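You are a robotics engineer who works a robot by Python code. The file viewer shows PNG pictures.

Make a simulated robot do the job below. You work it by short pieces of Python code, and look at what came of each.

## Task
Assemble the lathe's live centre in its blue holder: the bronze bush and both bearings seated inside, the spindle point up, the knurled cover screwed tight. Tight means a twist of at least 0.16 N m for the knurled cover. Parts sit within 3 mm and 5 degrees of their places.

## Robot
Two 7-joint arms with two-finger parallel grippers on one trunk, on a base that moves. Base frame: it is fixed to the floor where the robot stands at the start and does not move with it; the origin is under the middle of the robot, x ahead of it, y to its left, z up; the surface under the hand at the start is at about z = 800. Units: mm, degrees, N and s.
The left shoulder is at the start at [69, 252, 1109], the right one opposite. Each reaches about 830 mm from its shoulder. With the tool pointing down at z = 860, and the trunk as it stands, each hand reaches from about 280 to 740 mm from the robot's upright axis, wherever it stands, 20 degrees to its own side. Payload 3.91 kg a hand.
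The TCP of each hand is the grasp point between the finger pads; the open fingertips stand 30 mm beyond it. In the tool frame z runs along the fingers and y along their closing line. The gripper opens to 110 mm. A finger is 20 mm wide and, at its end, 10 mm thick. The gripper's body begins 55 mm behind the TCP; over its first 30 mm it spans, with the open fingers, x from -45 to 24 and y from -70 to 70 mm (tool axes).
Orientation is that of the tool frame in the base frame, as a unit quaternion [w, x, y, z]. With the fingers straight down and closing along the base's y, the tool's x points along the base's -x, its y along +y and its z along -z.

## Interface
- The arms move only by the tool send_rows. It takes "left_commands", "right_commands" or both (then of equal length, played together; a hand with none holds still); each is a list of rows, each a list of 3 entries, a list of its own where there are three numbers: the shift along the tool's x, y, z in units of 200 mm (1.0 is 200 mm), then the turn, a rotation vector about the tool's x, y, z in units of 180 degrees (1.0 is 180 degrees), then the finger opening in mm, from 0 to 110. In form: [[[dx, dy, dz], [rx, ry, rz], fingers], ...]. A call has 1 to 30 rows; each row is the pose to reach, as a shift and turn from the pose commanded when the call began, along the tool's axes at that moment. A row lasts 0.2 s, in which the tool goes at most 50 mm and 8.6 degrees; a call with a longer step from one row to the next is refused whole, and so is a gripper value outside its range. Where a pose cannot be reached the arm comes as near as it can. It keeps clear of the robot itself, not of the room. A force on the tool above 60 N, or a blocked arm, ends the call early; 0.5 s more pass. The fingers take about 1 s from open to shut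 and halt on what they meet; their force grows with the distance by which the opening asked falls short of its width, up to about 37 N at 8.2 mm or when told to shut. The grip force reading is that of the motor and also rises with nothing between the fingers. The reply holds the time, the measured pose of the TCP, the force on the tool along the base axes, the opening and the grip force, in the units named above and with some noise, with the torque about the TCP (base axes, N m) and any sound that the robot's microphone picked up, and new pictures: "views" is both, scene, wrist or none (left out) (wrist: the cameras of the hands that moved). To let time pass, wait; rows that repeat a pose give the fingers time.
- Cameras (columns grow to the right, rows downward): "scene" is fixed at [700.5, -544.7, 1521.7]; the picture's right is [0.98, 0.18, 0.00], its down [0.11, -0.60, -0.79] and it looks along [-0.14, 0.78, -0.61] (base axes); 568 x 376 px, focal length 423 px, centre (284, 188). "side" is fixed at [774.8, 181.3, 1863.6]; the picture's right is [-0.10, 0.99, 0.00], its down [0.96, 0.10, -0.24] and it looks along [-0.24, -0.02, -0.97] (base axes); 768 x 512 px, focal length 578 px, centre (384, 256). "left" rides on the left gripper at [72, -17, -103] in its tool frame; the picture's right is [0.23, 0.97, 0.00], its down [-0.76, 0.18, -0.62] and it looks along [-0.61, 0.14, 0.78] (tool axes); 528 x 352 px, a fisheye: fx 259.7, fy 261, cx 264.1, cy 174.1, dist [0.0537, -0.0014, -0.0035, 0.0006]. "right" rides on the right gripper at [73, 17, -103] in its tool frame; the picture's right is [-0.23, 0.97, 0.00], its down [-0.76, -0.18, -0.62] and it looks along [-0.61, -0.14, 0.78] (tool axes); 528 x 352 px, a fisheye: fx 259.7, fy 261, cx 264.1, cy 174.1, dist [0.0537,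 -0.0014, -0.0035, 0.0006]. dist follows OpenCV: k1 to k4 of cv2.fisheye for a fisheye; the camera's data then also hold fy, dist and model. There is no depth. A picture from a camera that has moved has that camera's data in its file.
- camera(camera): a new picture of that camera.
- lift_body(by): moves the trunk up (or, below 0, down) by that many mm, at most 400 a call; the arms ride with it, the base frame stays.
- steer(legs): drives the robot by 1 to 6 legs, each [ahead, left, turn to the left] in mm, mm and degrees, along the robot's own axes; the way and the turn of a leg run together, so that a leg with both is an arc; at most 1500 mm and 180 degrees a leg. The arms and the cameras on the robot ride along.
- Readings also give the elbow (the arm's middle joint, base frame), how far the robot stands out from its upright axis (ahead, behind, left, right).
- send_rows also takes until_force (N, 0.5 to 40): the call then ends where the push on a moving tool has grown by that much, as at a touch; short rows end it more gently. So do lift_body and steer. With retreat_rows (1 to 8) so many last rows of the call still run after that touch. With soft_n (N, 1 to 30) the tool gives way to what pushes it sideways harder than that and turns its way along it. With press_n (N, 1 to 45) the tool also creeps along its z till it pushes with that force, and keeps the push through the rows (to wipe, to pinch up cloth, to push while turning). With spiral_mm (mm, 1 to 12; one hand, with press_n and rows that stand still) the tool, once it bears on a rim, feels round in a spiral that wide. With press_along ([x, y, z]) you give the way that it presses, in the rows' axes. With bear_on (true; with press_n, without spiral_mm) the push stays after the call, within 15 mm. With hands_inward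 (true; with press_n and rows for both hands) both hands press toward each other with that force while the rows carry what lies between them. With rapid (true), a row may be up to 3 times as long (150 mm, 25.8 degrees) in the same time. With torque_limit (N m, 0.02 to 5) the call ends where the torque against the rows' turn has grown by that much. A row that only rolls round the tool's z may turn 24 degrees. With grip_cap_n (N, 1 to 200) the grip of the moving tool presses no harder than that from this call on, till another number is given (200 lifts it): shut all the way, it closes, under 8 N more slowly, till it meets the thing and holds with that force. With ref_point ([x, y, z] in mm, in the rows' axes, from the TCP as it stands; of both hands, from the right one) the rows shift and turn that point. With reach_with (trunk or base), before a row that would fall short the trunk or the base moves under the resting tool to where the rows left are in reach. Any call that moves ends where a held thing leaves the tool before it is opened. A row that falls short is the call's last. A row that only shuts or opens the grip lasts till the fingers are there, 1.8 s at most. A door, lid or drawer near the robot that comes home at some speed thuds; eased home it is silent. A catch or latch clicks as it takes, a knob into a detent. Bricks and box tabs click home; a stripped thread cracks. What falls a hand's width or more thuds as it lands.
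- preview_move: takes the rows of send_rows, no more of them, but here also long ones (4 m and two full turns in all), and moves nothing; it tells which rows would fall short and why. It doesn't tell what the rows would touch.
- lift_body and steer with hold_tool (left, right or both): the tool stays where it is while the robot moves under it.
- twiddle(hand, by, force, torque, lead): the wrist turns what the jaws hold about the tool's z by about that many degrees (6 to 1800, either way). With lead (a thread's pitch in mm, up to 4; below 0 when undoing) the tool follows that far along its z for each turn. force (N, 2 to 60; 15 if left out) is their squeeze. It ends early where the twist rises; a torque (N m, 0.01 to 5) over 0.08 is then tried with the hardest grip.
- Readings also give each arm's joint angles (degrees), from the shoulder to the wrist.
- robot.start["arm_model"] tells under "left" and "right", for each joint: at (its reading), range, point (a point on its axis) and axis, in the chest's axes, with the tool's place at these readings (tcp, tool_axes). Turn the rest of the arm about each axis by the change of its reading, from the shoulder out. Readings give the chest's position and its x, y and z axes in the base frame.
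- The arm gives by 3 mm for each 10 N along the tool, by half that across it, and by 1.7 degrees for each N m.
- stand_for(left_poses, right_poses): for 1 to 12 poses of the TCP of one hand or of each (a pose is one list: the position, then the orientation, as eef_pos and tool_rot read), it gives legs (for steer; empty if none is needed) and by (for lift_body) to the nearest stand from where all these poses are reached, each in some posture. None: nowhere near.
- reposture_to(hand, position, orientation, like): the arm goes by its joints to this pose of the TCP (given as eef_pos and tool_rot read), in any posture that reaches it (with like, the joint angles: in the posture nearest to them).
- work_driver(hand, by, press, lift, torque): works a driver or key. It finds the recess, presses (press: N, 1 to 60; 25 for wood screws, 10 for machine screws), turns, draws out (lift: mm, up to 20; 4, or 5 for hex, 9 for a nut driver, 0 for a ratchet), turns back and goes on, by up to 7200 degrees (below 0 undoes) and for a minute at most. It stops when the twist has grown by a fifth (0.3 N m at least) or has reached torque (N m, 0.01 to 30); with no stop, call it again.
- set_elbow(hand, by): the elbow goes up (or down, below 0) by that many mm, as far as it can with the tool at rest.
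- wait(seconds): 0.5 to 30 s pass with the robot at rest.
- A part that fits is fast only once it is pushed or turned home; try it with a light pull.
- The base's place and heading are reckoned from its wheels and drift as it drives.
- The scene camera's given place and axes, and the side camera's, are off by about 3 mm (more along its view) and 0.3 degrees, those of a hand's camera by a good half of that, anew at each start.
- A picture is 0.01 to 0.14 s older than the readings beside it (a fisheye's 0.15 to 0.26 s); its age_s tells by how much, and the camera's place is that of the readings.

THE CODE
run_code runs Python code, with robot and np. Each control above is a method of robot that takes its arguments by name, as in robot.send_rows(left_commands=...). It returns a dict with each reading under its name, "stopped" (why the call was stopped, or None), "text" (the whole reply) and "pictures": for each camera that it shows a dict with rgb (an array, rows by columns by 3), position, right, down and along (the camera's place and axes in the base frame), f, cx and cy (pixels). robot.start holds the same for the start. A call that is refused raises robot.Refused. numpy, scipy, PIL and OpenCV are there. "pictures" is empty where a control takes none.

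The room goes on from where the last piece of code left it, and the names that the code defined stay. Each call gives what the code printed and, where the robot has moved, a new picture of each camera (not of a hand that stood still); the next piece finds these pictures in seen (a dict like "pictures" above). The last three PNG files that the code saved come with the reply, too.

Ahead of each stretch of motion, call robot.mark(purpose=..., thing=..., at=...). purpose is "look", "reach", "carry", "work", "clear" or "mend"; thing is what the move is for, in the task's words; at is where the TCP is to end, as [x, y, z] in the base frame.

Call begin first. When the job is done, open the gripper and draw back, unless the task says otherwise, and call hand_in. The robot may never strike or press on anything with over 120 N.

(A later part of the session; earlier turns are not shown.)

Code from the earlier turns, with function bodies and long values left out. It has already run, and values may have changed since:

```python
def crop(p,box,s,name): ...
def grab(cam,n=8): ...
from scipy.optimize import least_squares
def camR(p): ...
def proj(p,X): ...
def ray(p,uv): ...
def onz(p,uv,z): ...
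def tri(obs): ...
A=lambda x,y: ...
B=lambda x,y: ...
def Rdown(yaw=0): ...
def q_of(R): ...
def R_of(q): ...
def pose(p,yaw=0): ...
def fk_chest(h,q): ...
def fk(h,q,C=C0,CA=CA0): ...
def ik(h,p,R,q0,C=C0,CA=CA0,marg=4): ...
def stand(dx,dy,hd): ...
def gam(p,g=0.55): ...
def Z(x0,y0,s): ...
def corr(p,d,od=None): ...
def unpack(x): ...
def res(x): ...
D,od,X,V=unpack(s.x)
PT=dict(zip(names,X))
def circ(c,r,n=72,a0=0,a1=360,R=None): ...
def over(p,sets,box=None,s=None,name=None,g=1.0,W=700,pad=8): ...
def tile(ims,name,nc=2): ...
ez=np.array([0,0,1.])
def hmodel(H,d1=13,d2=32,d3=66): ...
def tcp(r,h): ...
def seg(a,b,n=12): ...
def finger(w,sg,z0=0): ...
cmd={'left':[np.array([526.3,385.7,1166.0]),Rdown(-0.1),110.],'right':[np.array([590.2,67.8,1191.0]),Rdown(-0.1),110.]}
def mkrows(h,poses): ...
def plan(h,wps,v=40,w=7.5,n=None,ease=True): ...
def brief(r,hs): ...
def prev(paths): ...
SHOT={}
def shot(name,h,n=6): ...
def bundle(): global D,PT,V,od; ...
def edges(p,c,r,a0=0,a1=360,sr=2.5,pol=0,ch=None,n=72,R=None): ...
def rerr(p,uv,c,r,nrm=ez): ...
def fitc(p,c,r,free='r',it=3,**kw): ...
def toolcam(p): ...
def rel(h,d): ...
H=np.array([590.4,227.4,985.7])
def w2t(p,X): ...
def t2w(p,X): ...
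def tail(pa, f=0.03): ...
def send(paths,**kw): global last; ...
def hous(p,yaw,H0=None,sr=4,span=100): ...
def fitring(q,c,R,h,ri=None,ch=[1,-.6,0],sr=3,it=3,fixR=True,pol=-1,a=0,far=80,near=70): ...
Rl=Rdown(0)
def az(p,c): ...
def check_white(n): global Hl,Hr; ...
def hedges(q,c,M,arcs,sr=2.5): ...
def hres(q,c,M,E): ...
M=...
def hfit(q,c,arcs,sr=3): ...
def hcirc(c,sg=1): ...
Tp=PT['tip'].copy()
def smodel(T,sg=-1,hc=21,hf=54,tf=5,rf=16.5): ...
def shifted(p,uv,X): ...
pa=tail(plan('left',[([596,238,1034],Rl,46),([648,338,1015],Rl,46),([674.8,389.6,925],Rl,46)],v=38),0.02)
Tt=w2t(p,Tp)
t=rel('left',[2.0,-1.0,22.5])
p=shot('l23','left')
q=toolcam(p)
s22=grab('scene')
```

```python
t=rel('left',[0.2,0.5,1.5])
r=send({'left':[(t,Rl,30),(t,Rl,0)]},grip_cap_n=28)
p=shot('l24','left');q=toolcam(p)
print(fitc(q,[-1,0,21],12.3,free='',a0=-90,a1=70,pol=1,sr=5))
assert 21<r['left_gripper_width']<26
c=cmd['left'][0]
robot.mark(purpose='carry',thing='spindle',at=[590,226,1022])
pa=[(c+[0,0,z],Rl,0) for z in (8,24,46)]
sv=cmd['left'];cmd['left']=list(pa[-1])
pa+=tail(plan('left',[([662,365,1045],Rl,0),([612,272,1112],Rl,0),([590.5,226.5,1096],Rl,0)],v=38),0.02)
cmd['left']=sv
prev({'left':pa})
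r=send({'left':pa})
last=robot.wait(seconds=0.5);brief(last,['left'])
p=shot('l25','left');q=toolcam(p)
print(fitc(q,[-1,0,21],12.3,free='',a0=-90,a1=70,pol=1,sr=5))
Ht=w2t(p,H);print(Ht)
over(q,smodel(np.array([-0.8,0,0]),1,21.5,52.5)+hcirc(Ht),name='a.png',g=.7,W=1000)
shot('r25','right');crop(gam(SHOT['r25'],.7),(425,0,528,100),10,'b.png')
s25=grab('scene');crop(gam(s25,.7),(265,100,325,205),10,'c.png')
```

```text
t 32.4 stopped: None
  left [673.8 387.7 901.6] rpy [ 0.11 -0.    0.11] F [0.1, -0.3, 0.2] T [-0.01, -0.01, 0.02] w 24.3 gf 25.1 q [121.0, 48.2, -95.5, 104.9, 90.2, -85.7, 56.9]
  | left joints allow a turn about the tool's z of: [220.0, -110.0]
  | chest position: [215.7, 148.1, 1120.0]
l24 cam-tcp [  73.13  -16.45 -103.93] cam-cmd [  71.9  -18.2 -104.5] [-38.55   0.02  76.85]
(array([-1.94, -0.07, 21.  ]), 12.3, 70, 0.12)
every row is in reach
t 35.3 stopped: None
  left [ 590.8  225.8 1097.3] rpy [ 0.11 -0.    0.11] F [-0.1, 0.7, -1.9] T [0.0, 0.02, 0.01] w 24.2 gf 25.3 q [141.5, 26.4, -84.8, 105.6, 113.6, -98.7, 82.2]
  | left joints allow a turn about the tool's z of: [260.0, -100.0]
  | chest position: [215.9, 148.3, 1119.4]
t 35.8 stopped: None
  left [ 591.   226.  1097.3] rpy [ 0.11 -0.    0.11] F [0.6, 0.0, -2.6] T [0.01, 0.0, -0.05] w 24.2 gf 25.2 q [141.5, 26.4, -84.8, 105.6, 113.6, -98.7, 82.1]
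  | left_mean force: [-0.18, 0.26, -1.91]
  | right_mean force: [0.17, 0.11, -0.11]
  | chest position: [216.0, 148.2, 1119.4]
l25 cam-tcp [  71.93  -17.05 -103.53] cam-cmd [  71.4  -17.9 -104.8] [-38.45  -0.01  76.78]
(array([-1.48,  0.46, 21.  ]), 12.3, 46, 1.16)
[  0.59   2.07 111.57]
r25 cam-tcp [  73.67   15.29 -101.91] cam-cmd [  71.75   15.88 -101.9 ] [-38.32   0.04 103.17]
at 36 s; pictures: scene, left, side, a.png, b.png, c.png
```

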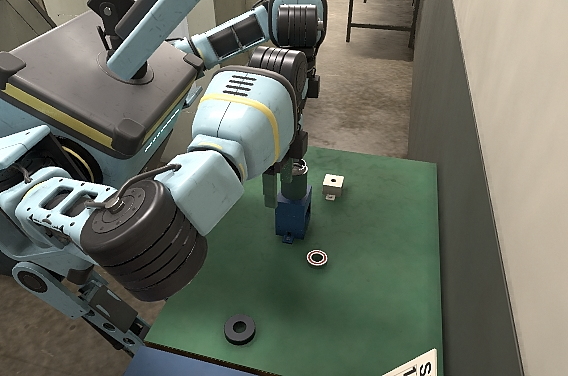

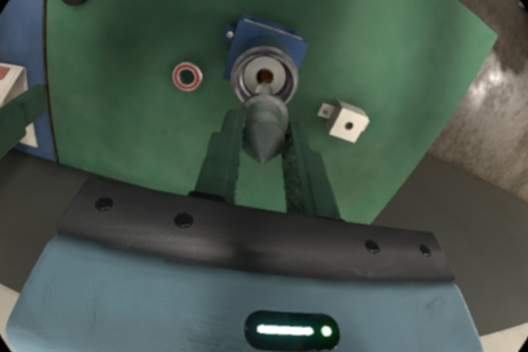

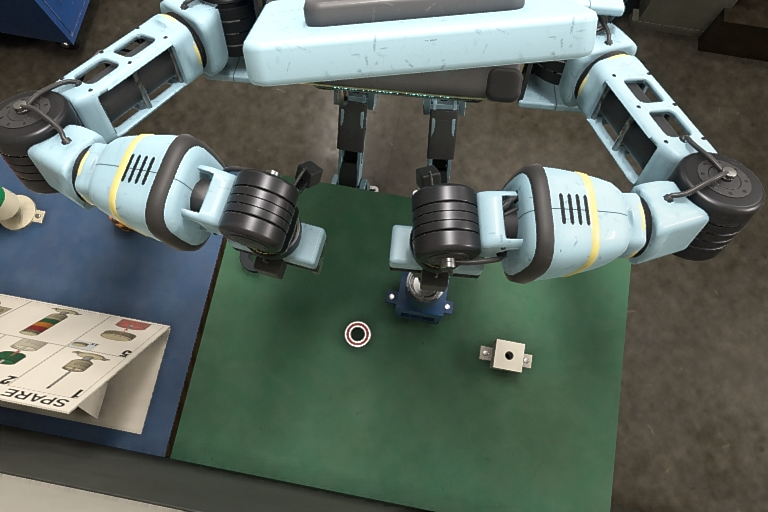

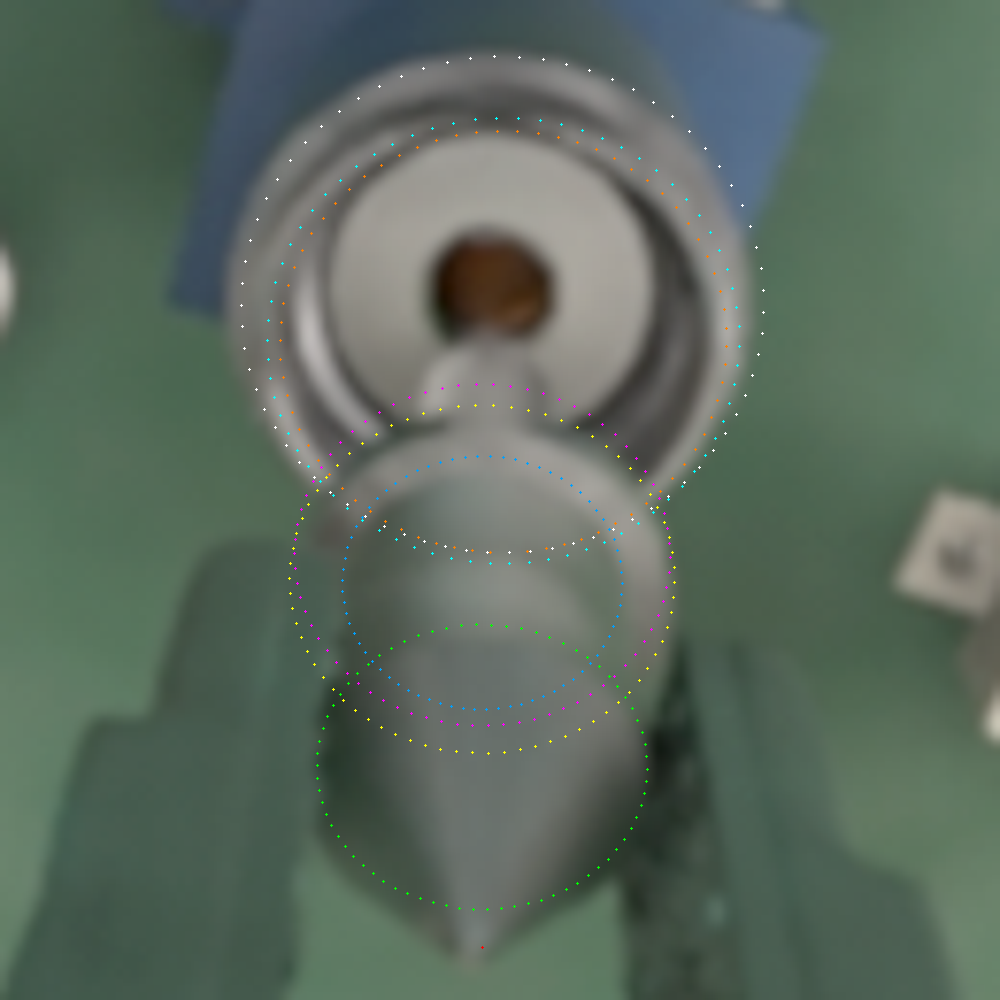

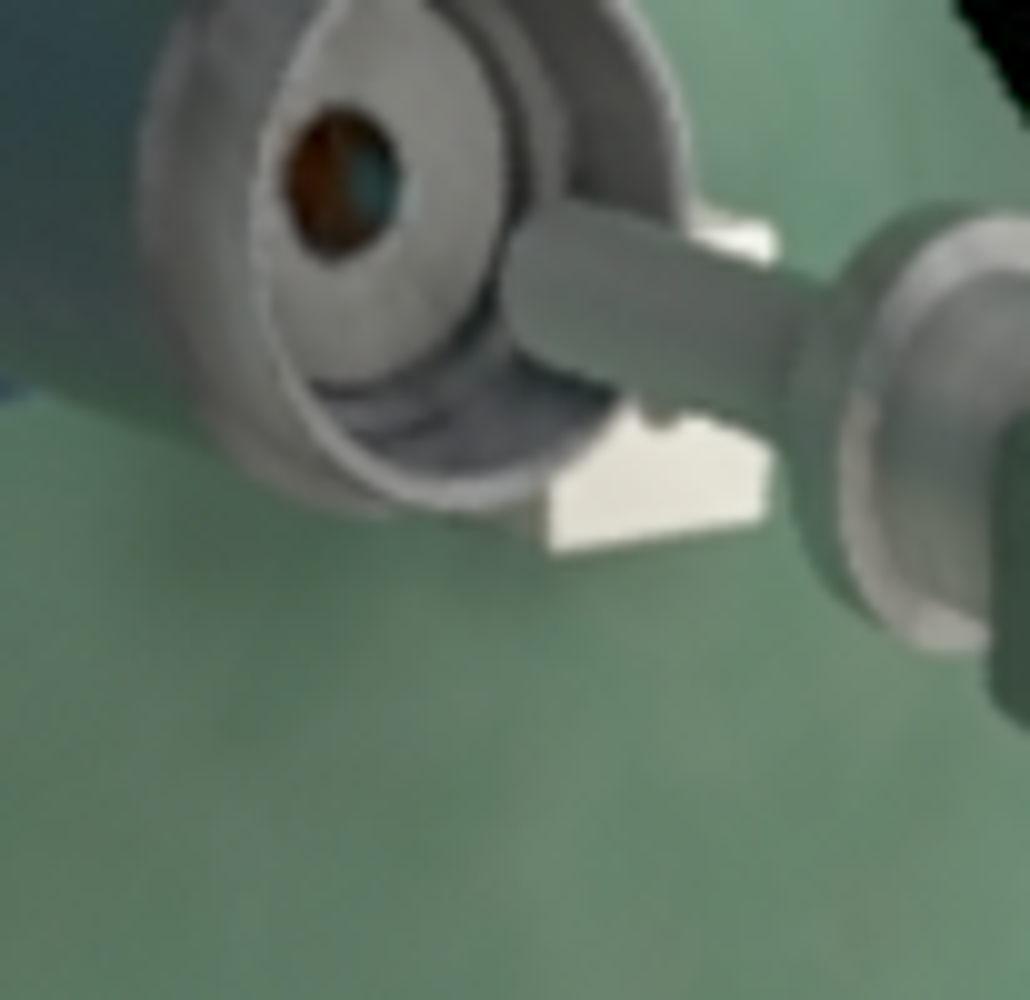

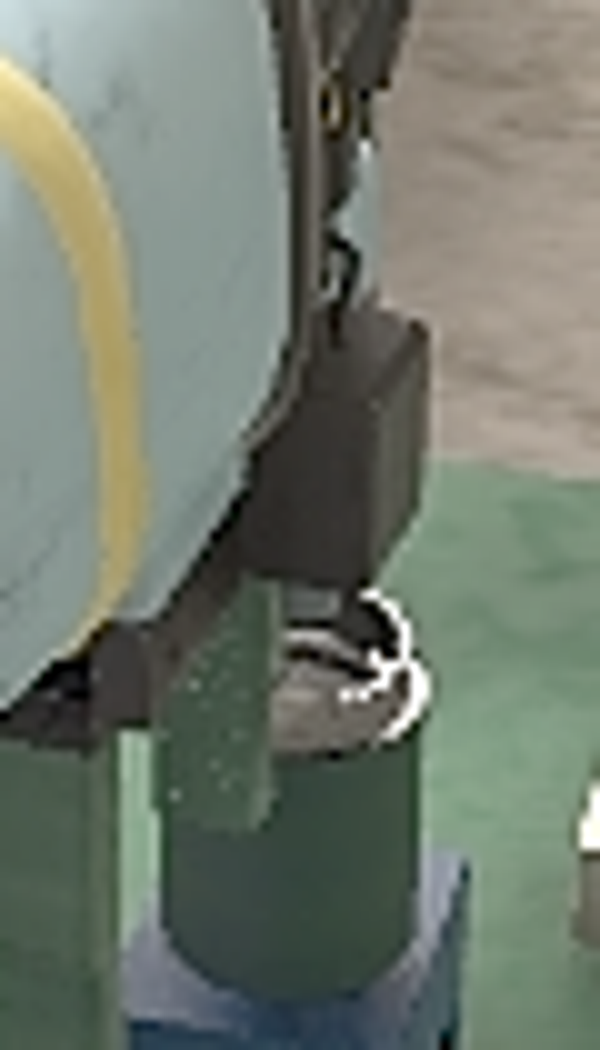

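```python
pl_=SHOT['l25'];pr_=SHOT['r25']
q=toolcam(pl_)
c=hfit(q,Ht,[('sh',-100,80),('in',-100,80)])
Hl=t2w(pl_,c);print('Hl',Hl)
hl=fitc(pl_,Hl-21*ez,7.5,free='r',a0=168-100,a1=168+100,pol=1);print('hole L',hl[0]-Hl,hl[1:])
a=az(pr_,H)
Hr=fitc(pr_,H-M[3]*ez,30.5,free='',a0=a-45,a1=a+85,sr=5,pol=-1,ch=[1,-.5,0])[0]+M[3]*ez
hr=fitc(pr_,Hr-21*ez,7.5,free='r',pol=1);print('hole R',hr[0]-Hr,hr[1:])
def spin(b,k=np.zeros(2)):
    ax=lambda h:b+np.r_[k*h,h]
    return [circ(ax(0),5.5),circ(ax(2),7),circ(ax(20),7),circ(ax(43),16),circ(ax(50),16),circ(ax(50),12.5),circ(ax(80),12.5),ax(101.6)[None]]
b=np.array([1.5,0,10.])
tile([over(pr_,spin(Hr+b)+[circ(Hr-21*ez,7.5)],g=.6,box=(440,0,528,80),s=10),over(pl_,spin(Hl+b)+[circ(Hl-21*ez,7.5)],g=.6,box=(225,60,305,170),s=10)],'a.png')
```

```text
hfit [  0.4    0.36 111.89] 0.17 [('sh', 72, 0.08), ('in', 62, -0.17)]
Hl [590.58 225.69 985.38]
hole L [  0.22   0.29 -21.  ] (np.float64(7.95), 72, 0.1)
hole R [ -0.09  -0.31 -21.  ] (np.float64(7.41), 72, 0.1)
at 36 s; pictures: a.png
```

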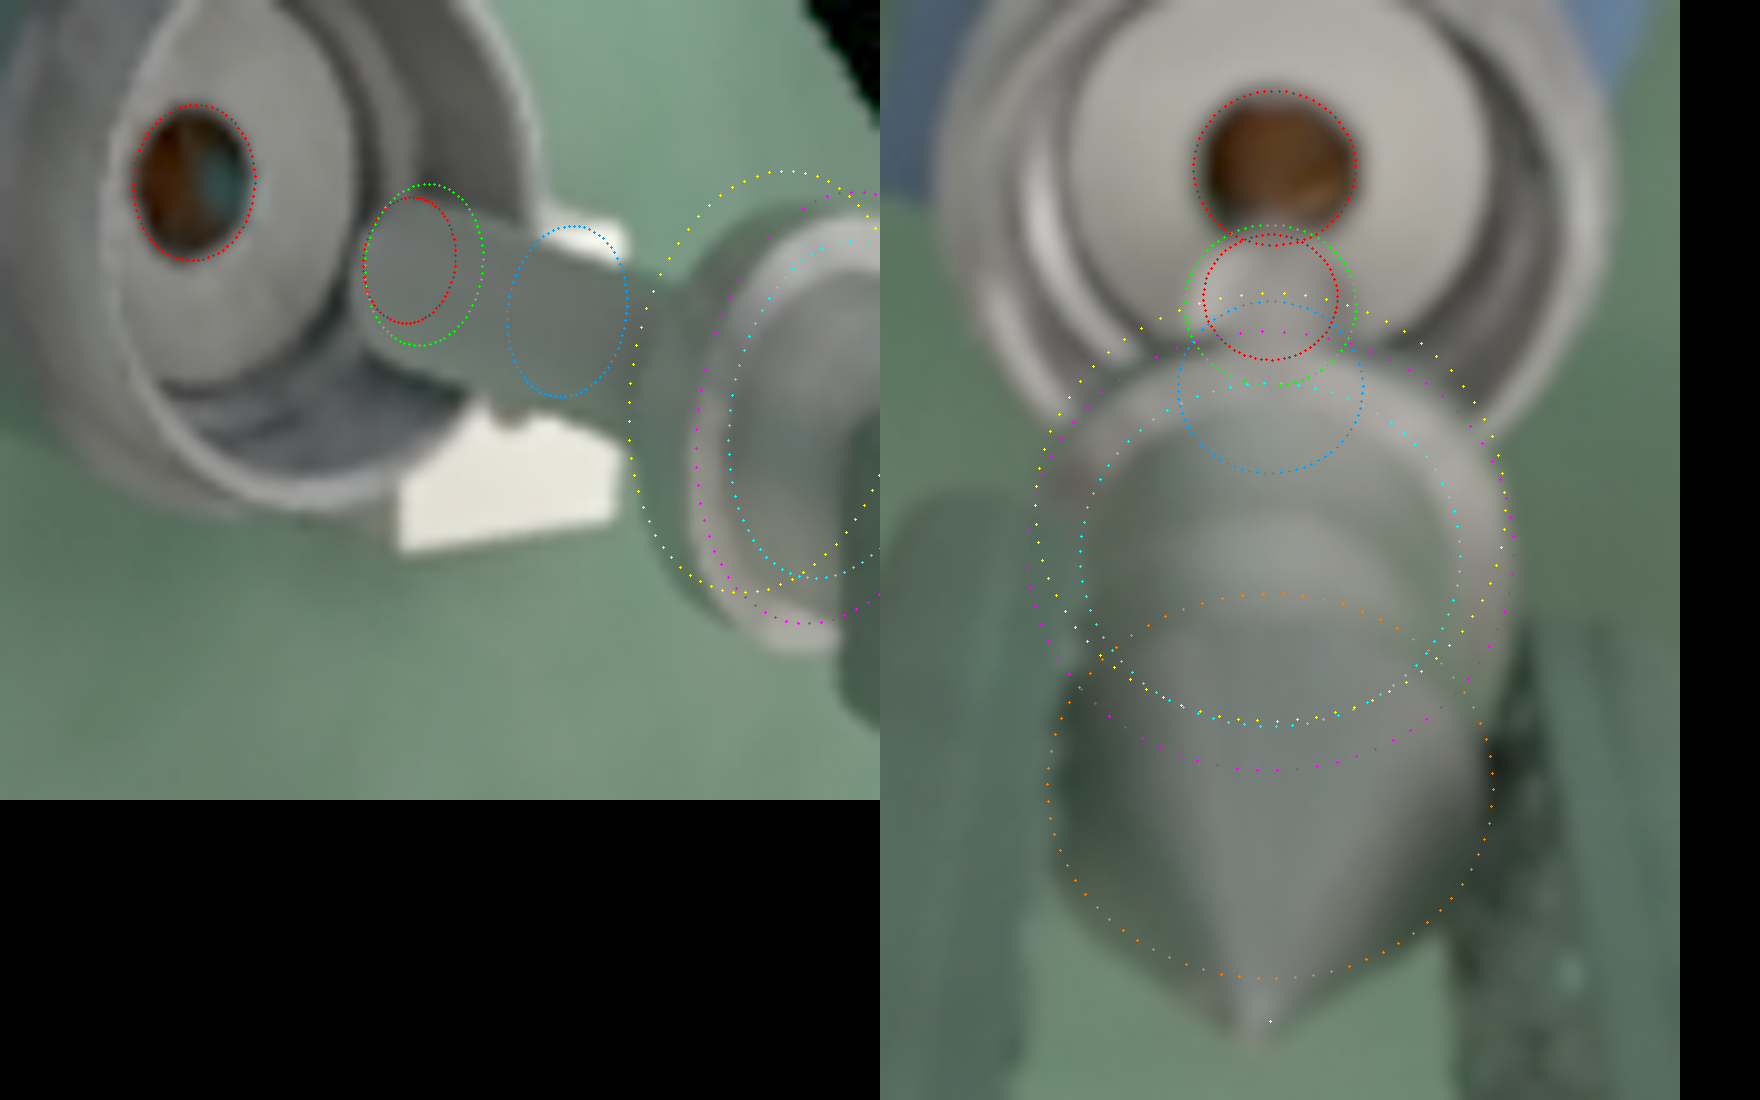

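```python
pa=[(rel('left',d),Rl,0) for d in ([1.4,-0.3,6],[2.3,-0.5,16],[2.3,-0.5,22],[2.3,-0.5,22.9],[2.3,-0.5,23])]
r=send({'left':pa})
pl_=shot('l26','left');pr_=shot('r26','right')
q=toolcam(pl_)
c=hfit(q,w2t(pl_,Hl),[('sh',-100,80),('in',-90,70)]);Hl=t2w(pl_,c);print('Hl',Hl)
Hr=fitc(pr_,H-M[3]*ez,30.5,free='',a0=a-45,a1=a+85,sr=5,pol=-1,ch=[1,-.5,0])[0]+M[3]*ez
def spin(b,k=np.zeros(2)):
    ax=lambda h:b+np.r_[k*h,h]
    return [circ(ax(0),5.5),circ(ax(2),7),circ(ax(20),7),circ(ax(45),16),circ(ax(51),16),circ(ax(51),12.5),circ(ax(81.5),12.5),ax(103.5)[None]]
b=np.array([0,0,-15.5])
tile([over(pr_,spin(Hr+b)+[circ(Hr-21*ez,7.5)],g=.6,box=(440,0,528,80),s=10),over(pl_,spin(Hl+b)+[circ(Hl-21*ez,7.5)],g=.6,box=(225,60,305,170),s=10)],'a.png')
```

```text
t 36.8 stopped: None
  left [ 588.2  225.3 1074.1] rpy [ 0.11 -0.    0.11] F [0.3, 0.2, -2.8] T [-0.01, 0.01, -0.01] w 24.2 gf 25.3 q [139.3, 27.2, -85.9, 108.6, 111.4, -96.6, 83.5]
  | left joints allow a turn about the tool's z of: [260.0, -100.0]
  | chest position: [216.0, 148.1, 1119.4]
l26 cam-tcp [  71.83  -15.45 -103.83] cam-cmd [  71.8  -16.5 -104.9] [-38.51   0.    76.78]
r26 cam-tcp [  73.7    15.15 -101.81] cam-cmd [  71.73   15.78 -101.8 ] [-38.31   0.04 103.18]
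hfit [-1.66 -0.4  88.33] 0.08 [('sh', 72, 0.01), ('in', 56, -0.07)]
Hl [590.16 225.93 986.12]
at 37 s; pictures: scene, left, side, a.png
```

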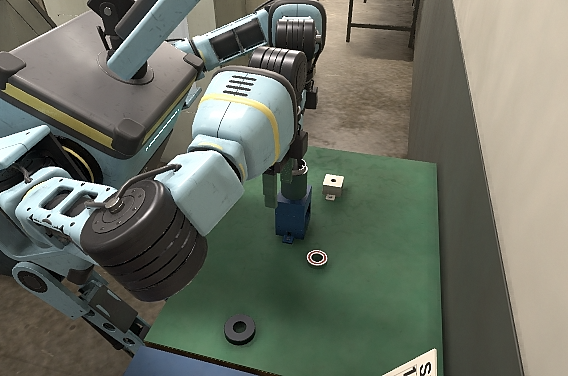

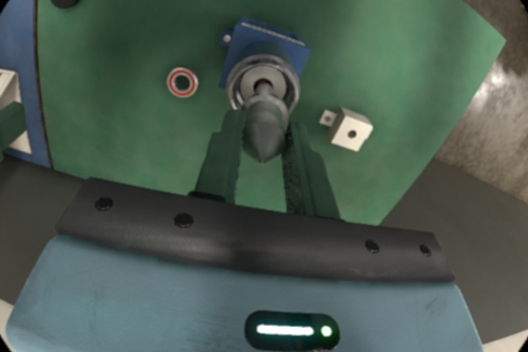

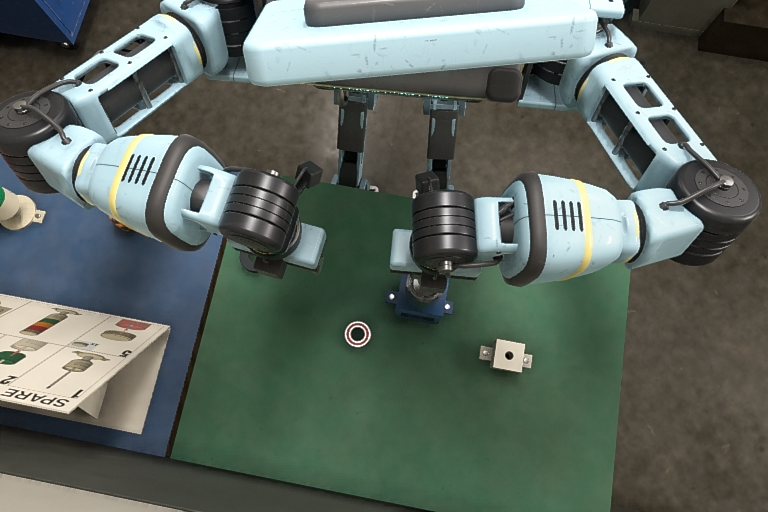

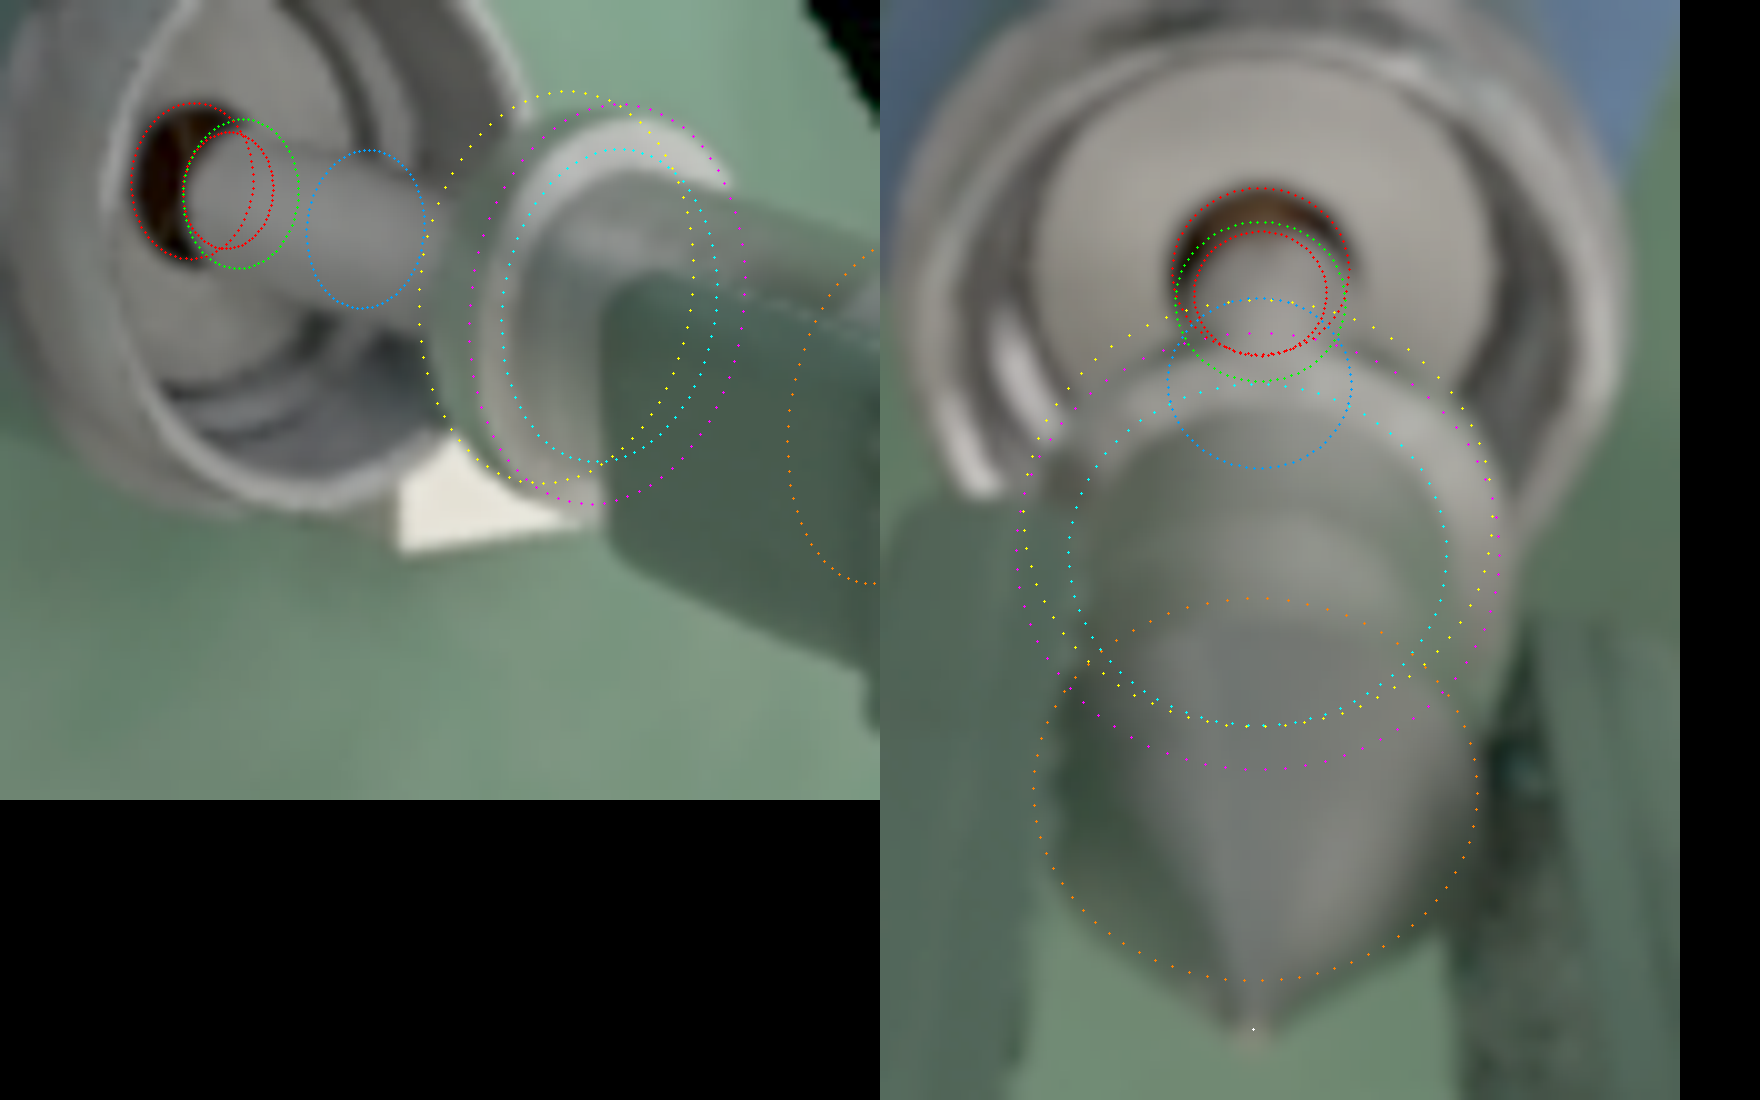

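```python
pa=[(rel('left',d),Rl,0) for d in ([.5,-.3,3],[.6,-.4,7],[.6,-.4,11],[.7,-.4,15],[.8,-.45,19],[.9,-.5,24],[1,-.5,29],[1.1,-.55,34],[1.2,-.6,39],[1.3,-.6,44],[1.3,-.6,48],[1.3,-.6,51],[1.3,-.6,54])]
r=send({'left':pa},until_force=8)
pl_=shot('l27','left');pr_=shot('r27','right')
q=toolcam(pl_)
c=hfit(q,w2t(pl_,Hl),[('sh',-80,80),('in',-60,60)]);Hl=t2w(pl_,c);print('Hl',Hl)
Hr=fitc(pr_,H-M[3]*ez,30.5,free='',a0=a-45,a1=a+85,sr=5,pol=-1,ch=[1,-.5,0])[0]+M[3]*ez
b=np.array([0,0,-66])
tile([over(pr_,spin(Hr+b)[3:],g=.6,box=(440,0,528,80),s=10),over(pl_,spin(Hl+b)[3:],g=.6,box=(215,65,315,175),s=9)],'a.png')
```

```text
t 40.1 stopped: stopped in row 13 (left hand): the force on the tool changed by as much as was asked; the commanded pose now lies on the row's line, as far along as the tool got
  left [ 586.5  226.4 1024.6] rpy [0.   0.   0.11] F [0.4, -0.7, -1.8] T [-0.05, -0.04, 0.01] w 24.2 gf 24.4 q [134.9, 27.9, -89.0, 112.2, 106.1, -92.4, 85.0]
  | left joints allow a turn about the tool's z of: [260.0, -90.0]
  | chest position: [215.9, 148.1, 1119.6]
  | stopped in row 13 (left hand): the force on the tool changed by as much as was asked; the commanded pose now lies on the row's line, as far along as the tool got
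l27 cam-tcp [  70.34  -18.36 -104.9 ] cam-cmd [  70.3  -18.5 -104.9] [-38.51  -0.09  76.73]
r27 cam-tcp [  73.7    15.15 -101.81] cam-cmd [  71.83   15.77 -101.8 ] [-38.3    0.04 103.18]
hfit [-2.78  0.42 38.04] 0.12 [('sh', 63, 0.0), ('in', 28, -0.03)]
Hl [591.15 225.07 988.01]
at 40 s; pictures: scene, left, side, a.png
```

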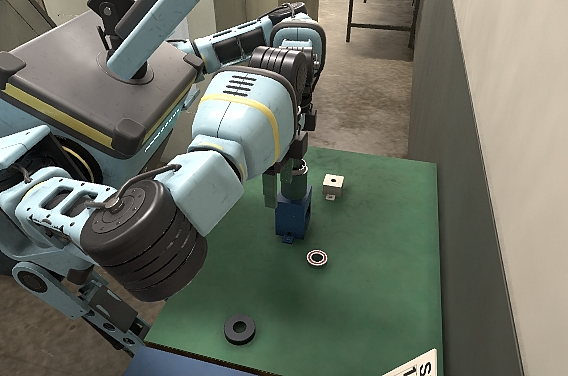

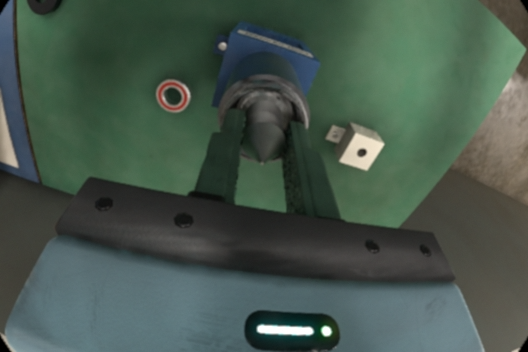

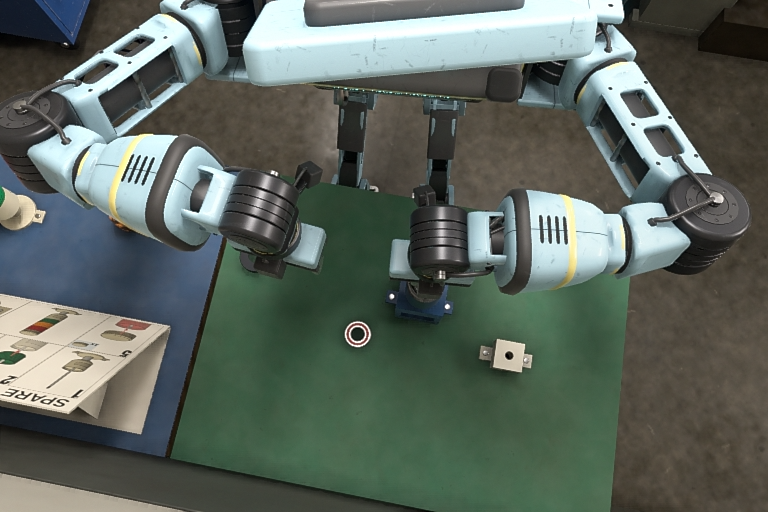

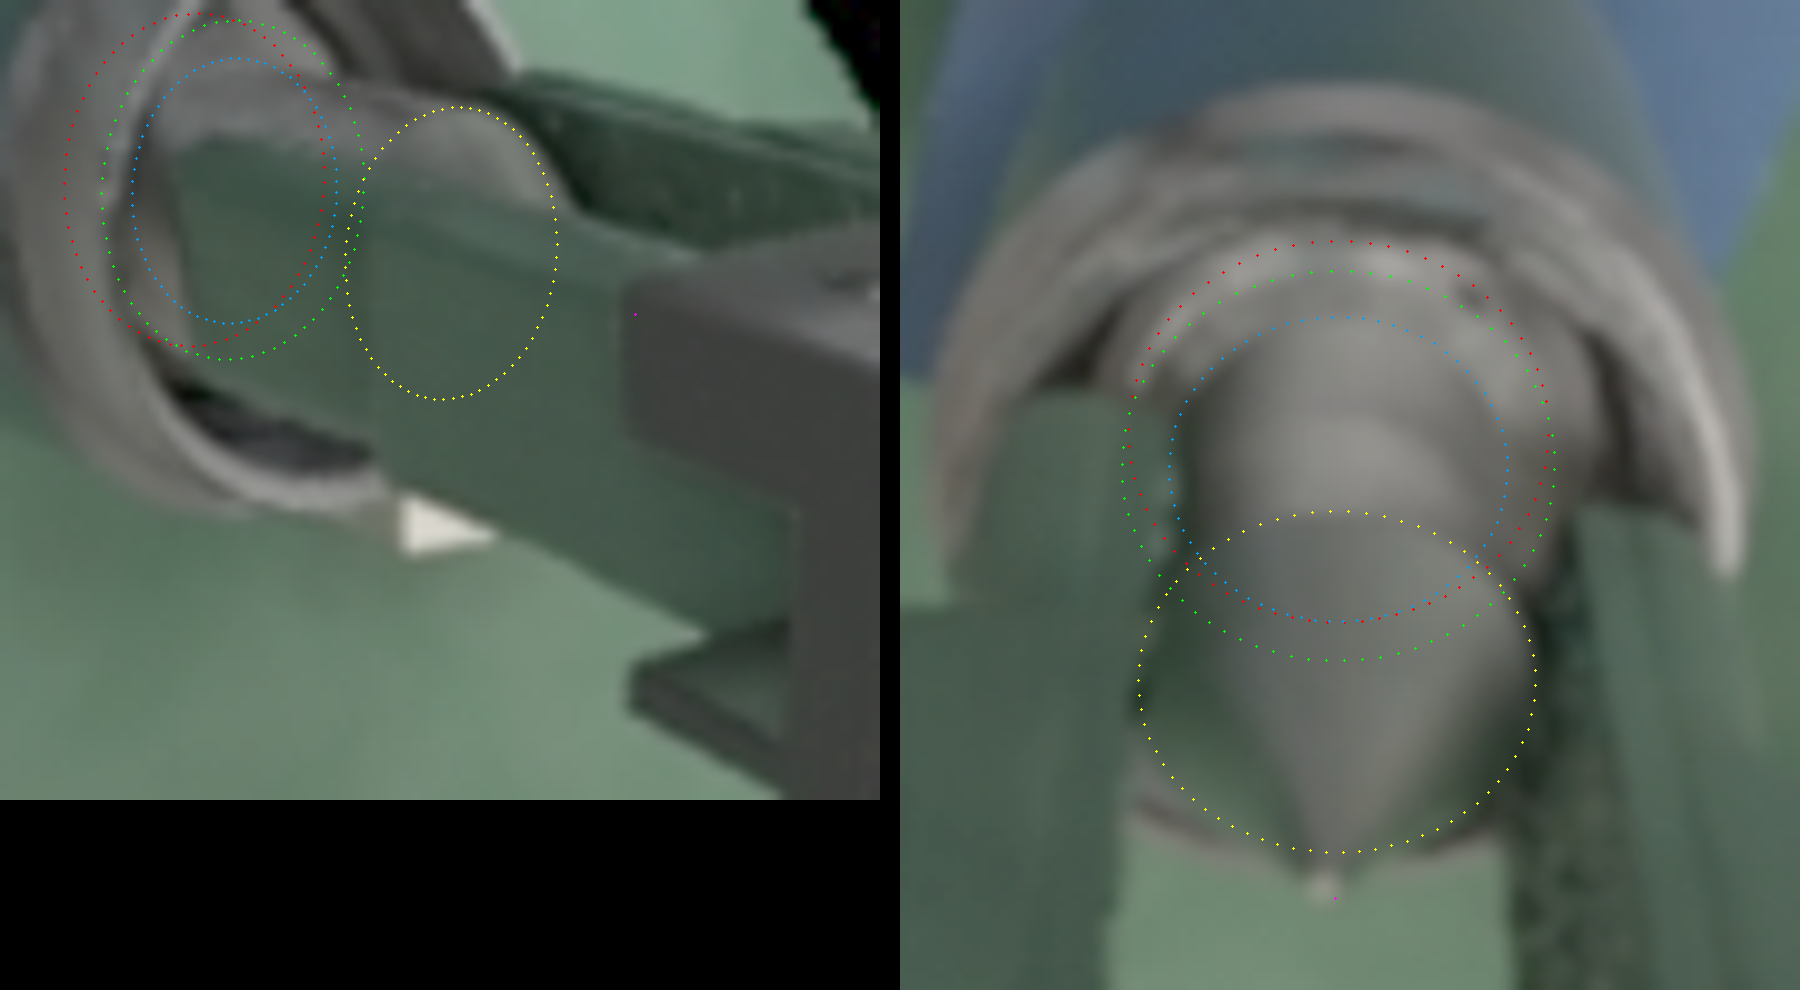

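```python
robot.mark(purpose='clear',thing='spindle',at=[587,226,1075])
c=cmd['left'][0]
r=send({'left':[(c,Rl,42)]})
pl=tail(plan('left',[(c+[0,1,42],Rl,44),([587,290,1085],Rdown(-5),46),([590,425,1072],Rdown(-15),46)],n=10))
Rd=PT['red'];Rr=Rdown(-10)
pr=tail(plan('right',[([622,62,1000],Rr,66),([661.5,119.5,862],Rr,64)],n=len(pl)-1),0.015)
prev({'left':pl,'right':pr})
robot.mark(purpose='reach',thing='red-sealed bearing',at=[661.5,119.5,839])
r=send({'left':pl,'right':pr})
p=shot('r28','right');q=toolcam(p)
def redfit(q,c,free='z',r1=20.35,r2=15.5,sr=4):
    c=np.array(c,float)
    for it in range(3):
        e1=edges(q,c,r1,pol=-1,ch=[1,-1,0],sr=sr if it==0 else 2);e2=edges(q,c,r2,pol=1,ch=[1,-1,0],sr=sr if it==0 else 2)
        if free=='z':
            s=least_squares(lambda x:np.r_[rerr(q,e1,x[:3],r1+x[3]),rerr(q,e2,x[:3],r2-x[3])],np.r_[c,0],loss='cauchy',f_scale=.2);c=s.x[:3]
        else:
            s=least_squares(lambda x:np.r_[rerr(q,e1,np.r_[x[:2],c[2]],x[2]),rerr(q,e2,np.r_[x[:2],c[2]],x[3])],np.r_[c[:2],r1,r2],loss='cauchy',f_scale=.2);c=np.r_[s.x[:2],c[2]]
    print('red',c,s.x[2:],round(float(np.median(abs(s.fun))),2));return c
c0=w2t(p,Rd);print(c0)
c=redfit(q,c0,sr=6);redfit(q,c0,'r',sr=6)
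over(q,[finger(65,1),finger(65,-1),circ(c,23.5),circ(c+12*ez,23.5)],name='a.png',g=.6,W=1100)
shot('l28','left');crop(gam(SHOT['l28'],.7),(0,30,140,170),7,'b.png')
```

```text
t 40.7 stopped: None
  left [ 586.4  225.3 1026. ] rpy [0.   0.   0.11] F [0.0, -0.3, 0.4] T [0.0, -0.01, 0.03] w 42.4 gf 0.1 q [134.9, 27.9, -88.9, 112.4, 106.1, -92.4, 85.2]
  | left_mean force: [-0.07, 0.24, -0.83]
  | right_mean force: [0.1, -0.01, -0.57]
  | left joints allow a turn about the tool's z of: [260.0, -90.0]
  | chest position: [215.8, 148.2, 1119.6]
every row is in reach
t 43.4 stopped: None
  left [ 591.3  425.7 1071.7] rpy [  0.1    0.13 -15.06] F [0.4, 0.8, 0.0] T [0.0, -0.04, 0.01] w 46.0 gf 0.1 q [136.0, 58.6, -82.5, 116.8, 108.4, -105.4, 46.4]
  right [663.4 118.4 861.2] rpy [-0.02  0.23 -9.98] F [-0.2, 1.0, 0.1] T [-0.01, -0.04, -0.02] w 64.8 gf 0.1 q [117.5, 16.1, -98.1, 92.0, -91.6, 81.5, -94.0]
  | left joints allow a turn about the tool's z of: [220.0, -130.0]
  | right joints allow a turn about the tool's z of: [260.0, -70.0]
  | chest position: [215.7, 147.8, 1119.3]
r28 cam-tcp [  72.39   16.64 -102.52] cam-cmd [  69.92   15.9  -102.  ] [-38.33  -0.03 103.1 ]
[ 2.7   2.2  47.96]
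red [ 2.42 -0.93 45.84] [45.84 -0.19] 0.07
red [ 1.42 -1.19 47.96] [20.44 15.91] 0.08
l28 cam-tcp [  72.53  -19.38 -103.37] cam-cmd [  71.25  -18.47 -103.2 ] [-38.47   0.04  76.82]
at 43 s; pictures: scene, right, left, side, a.png, b.png
```

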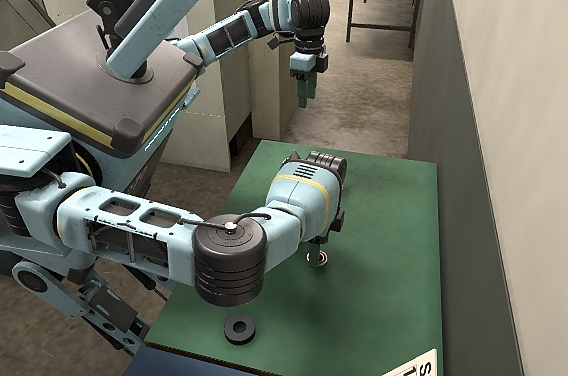

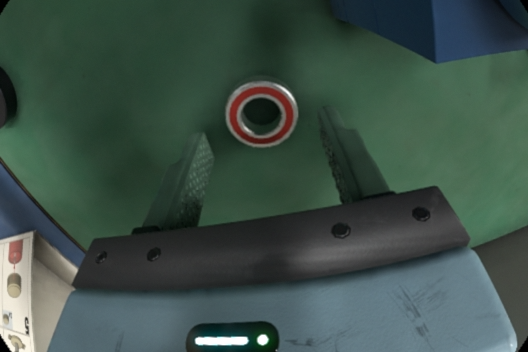

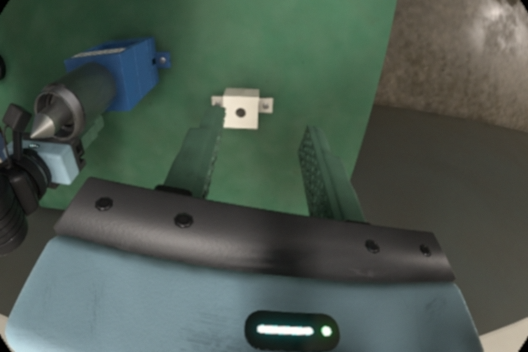

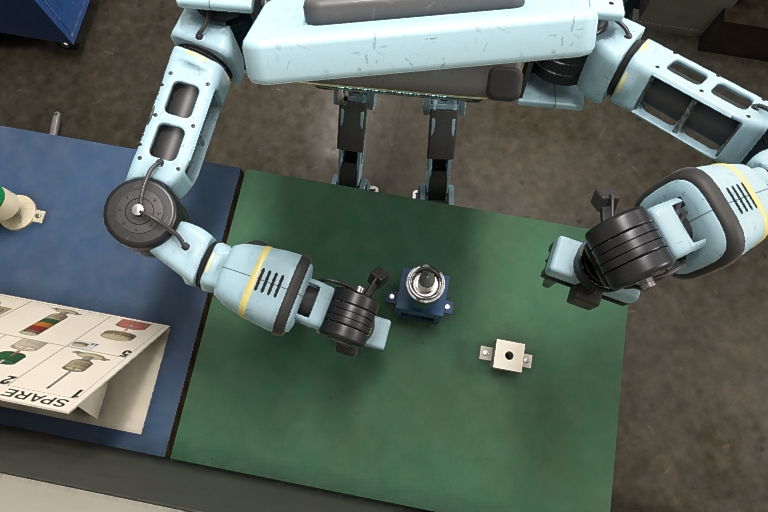

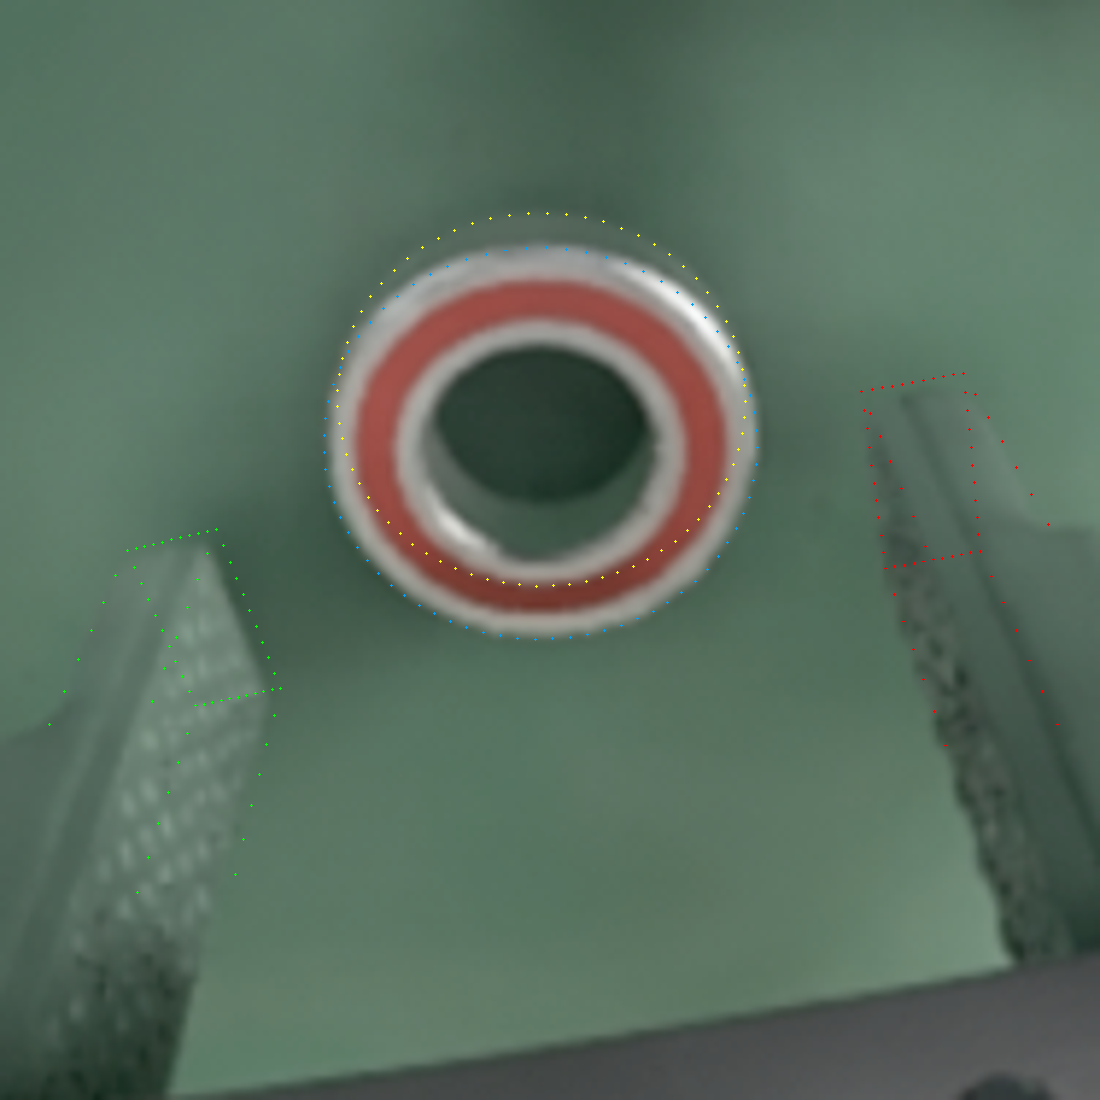

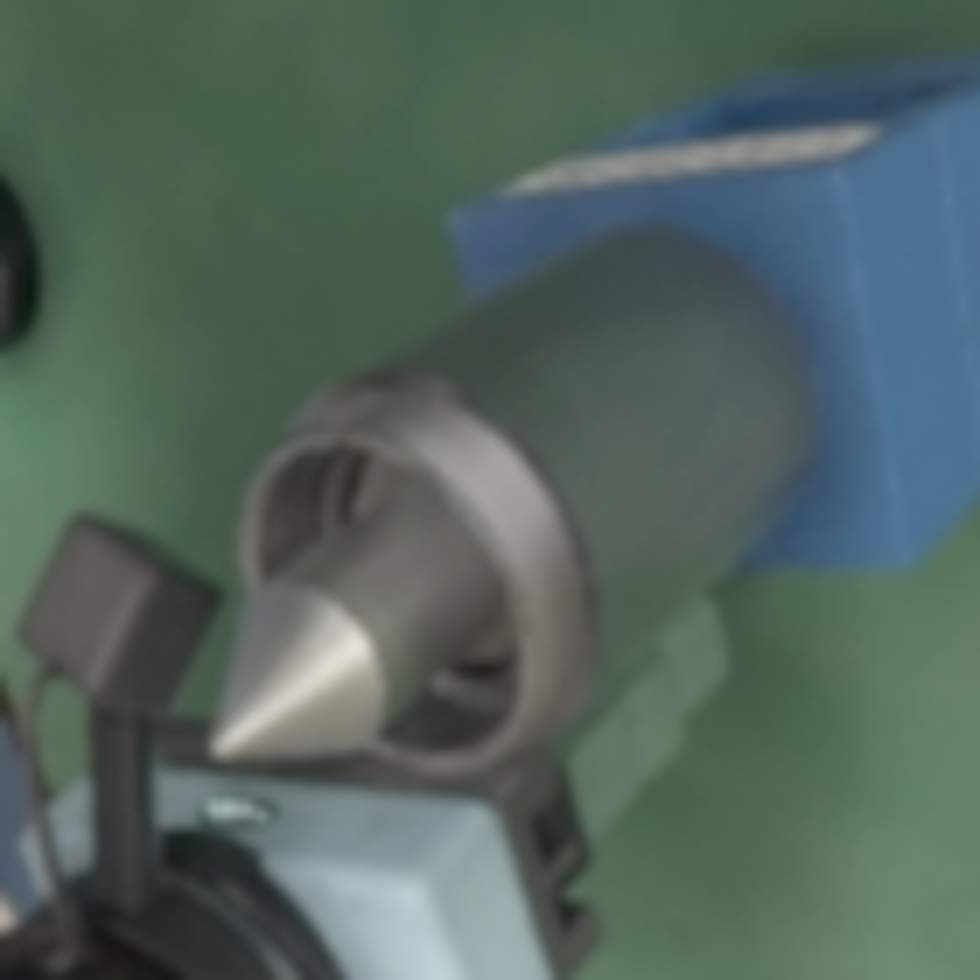

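```python
t=rel('right',[2.0,-0.2,21.5])
r=send({'right':tail(plan('right',[(t,Rr,55)],n=3))})
p=shot('r29','right');q=toolcam(p);c=redfit(q,[0,-1,25],sr=5)
d=np.clip(c-[-0.6,-0.9,25],-3,3)
t=rel('right',d)
r=send({'right':[(t,Rr,52),(t,Rr,0)]},grip_cap_n=20)
p=shot('r30','right');q=toolcam(p);c=redfit(q,[0,-1,25],sr=5)
over(q,[finger(47,1),finger(47,-1),circ(c,23.5),circ(c+14*ez,23.5),circ(c+14*ez,12.8)],name='a.png',g=.6,W=1100)
```

```text
t 44.7 stopped: None
  right [661.1 121.  838.5] rpy [-0.02  0.23 -9.98] F [-0.1, 0.0, -0.1] T [0.01, 0.03, 0.0] w 54.4 gf 0.1 q [115.5, 15.7, -99.3, 91.6, -93.5, 79.8, -93.6]
  | right joints allow a turn about the tool's z of: [280.0, -70.0]
  | chest position: [215.7, 147.8, 1119.3]
r29 cam-tcp [  72.84   16.25 -104.92] cam-cmd [  71.08   17.88 -103.2 ] [-38.4    0.06 103.22]
red [-0.09 -2.4  24.64] [24.64 -0.2 ] 0.09
t 45.6 stopped: None
  right [659.7 118.  840.3] rpy [ -0.01   0.11 -10.1 ] F [0.1, 0.4, 0.3] T [-0.01, 0.01, 0.01] w 46.2 gf 16.7 q [115.6, 16.1, -99.3, 92.2, -93.6, 79.8, -93.3]
  | right joints allow a turn about the tool's z of: [260.0, -70.0]
  | chest position: [215.7, 147.8, 1119.3]
r30 cam-tcp [  73.39   16.81 -103.06] cam-cmd [  72.15   16.87 -102.64] [-38.33   0.06 103.23]
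red [-0.65 -0.82 24.92] [24.92 -0.22] 0.07
at 46 s; pictures: scene, right, side, a.png
```

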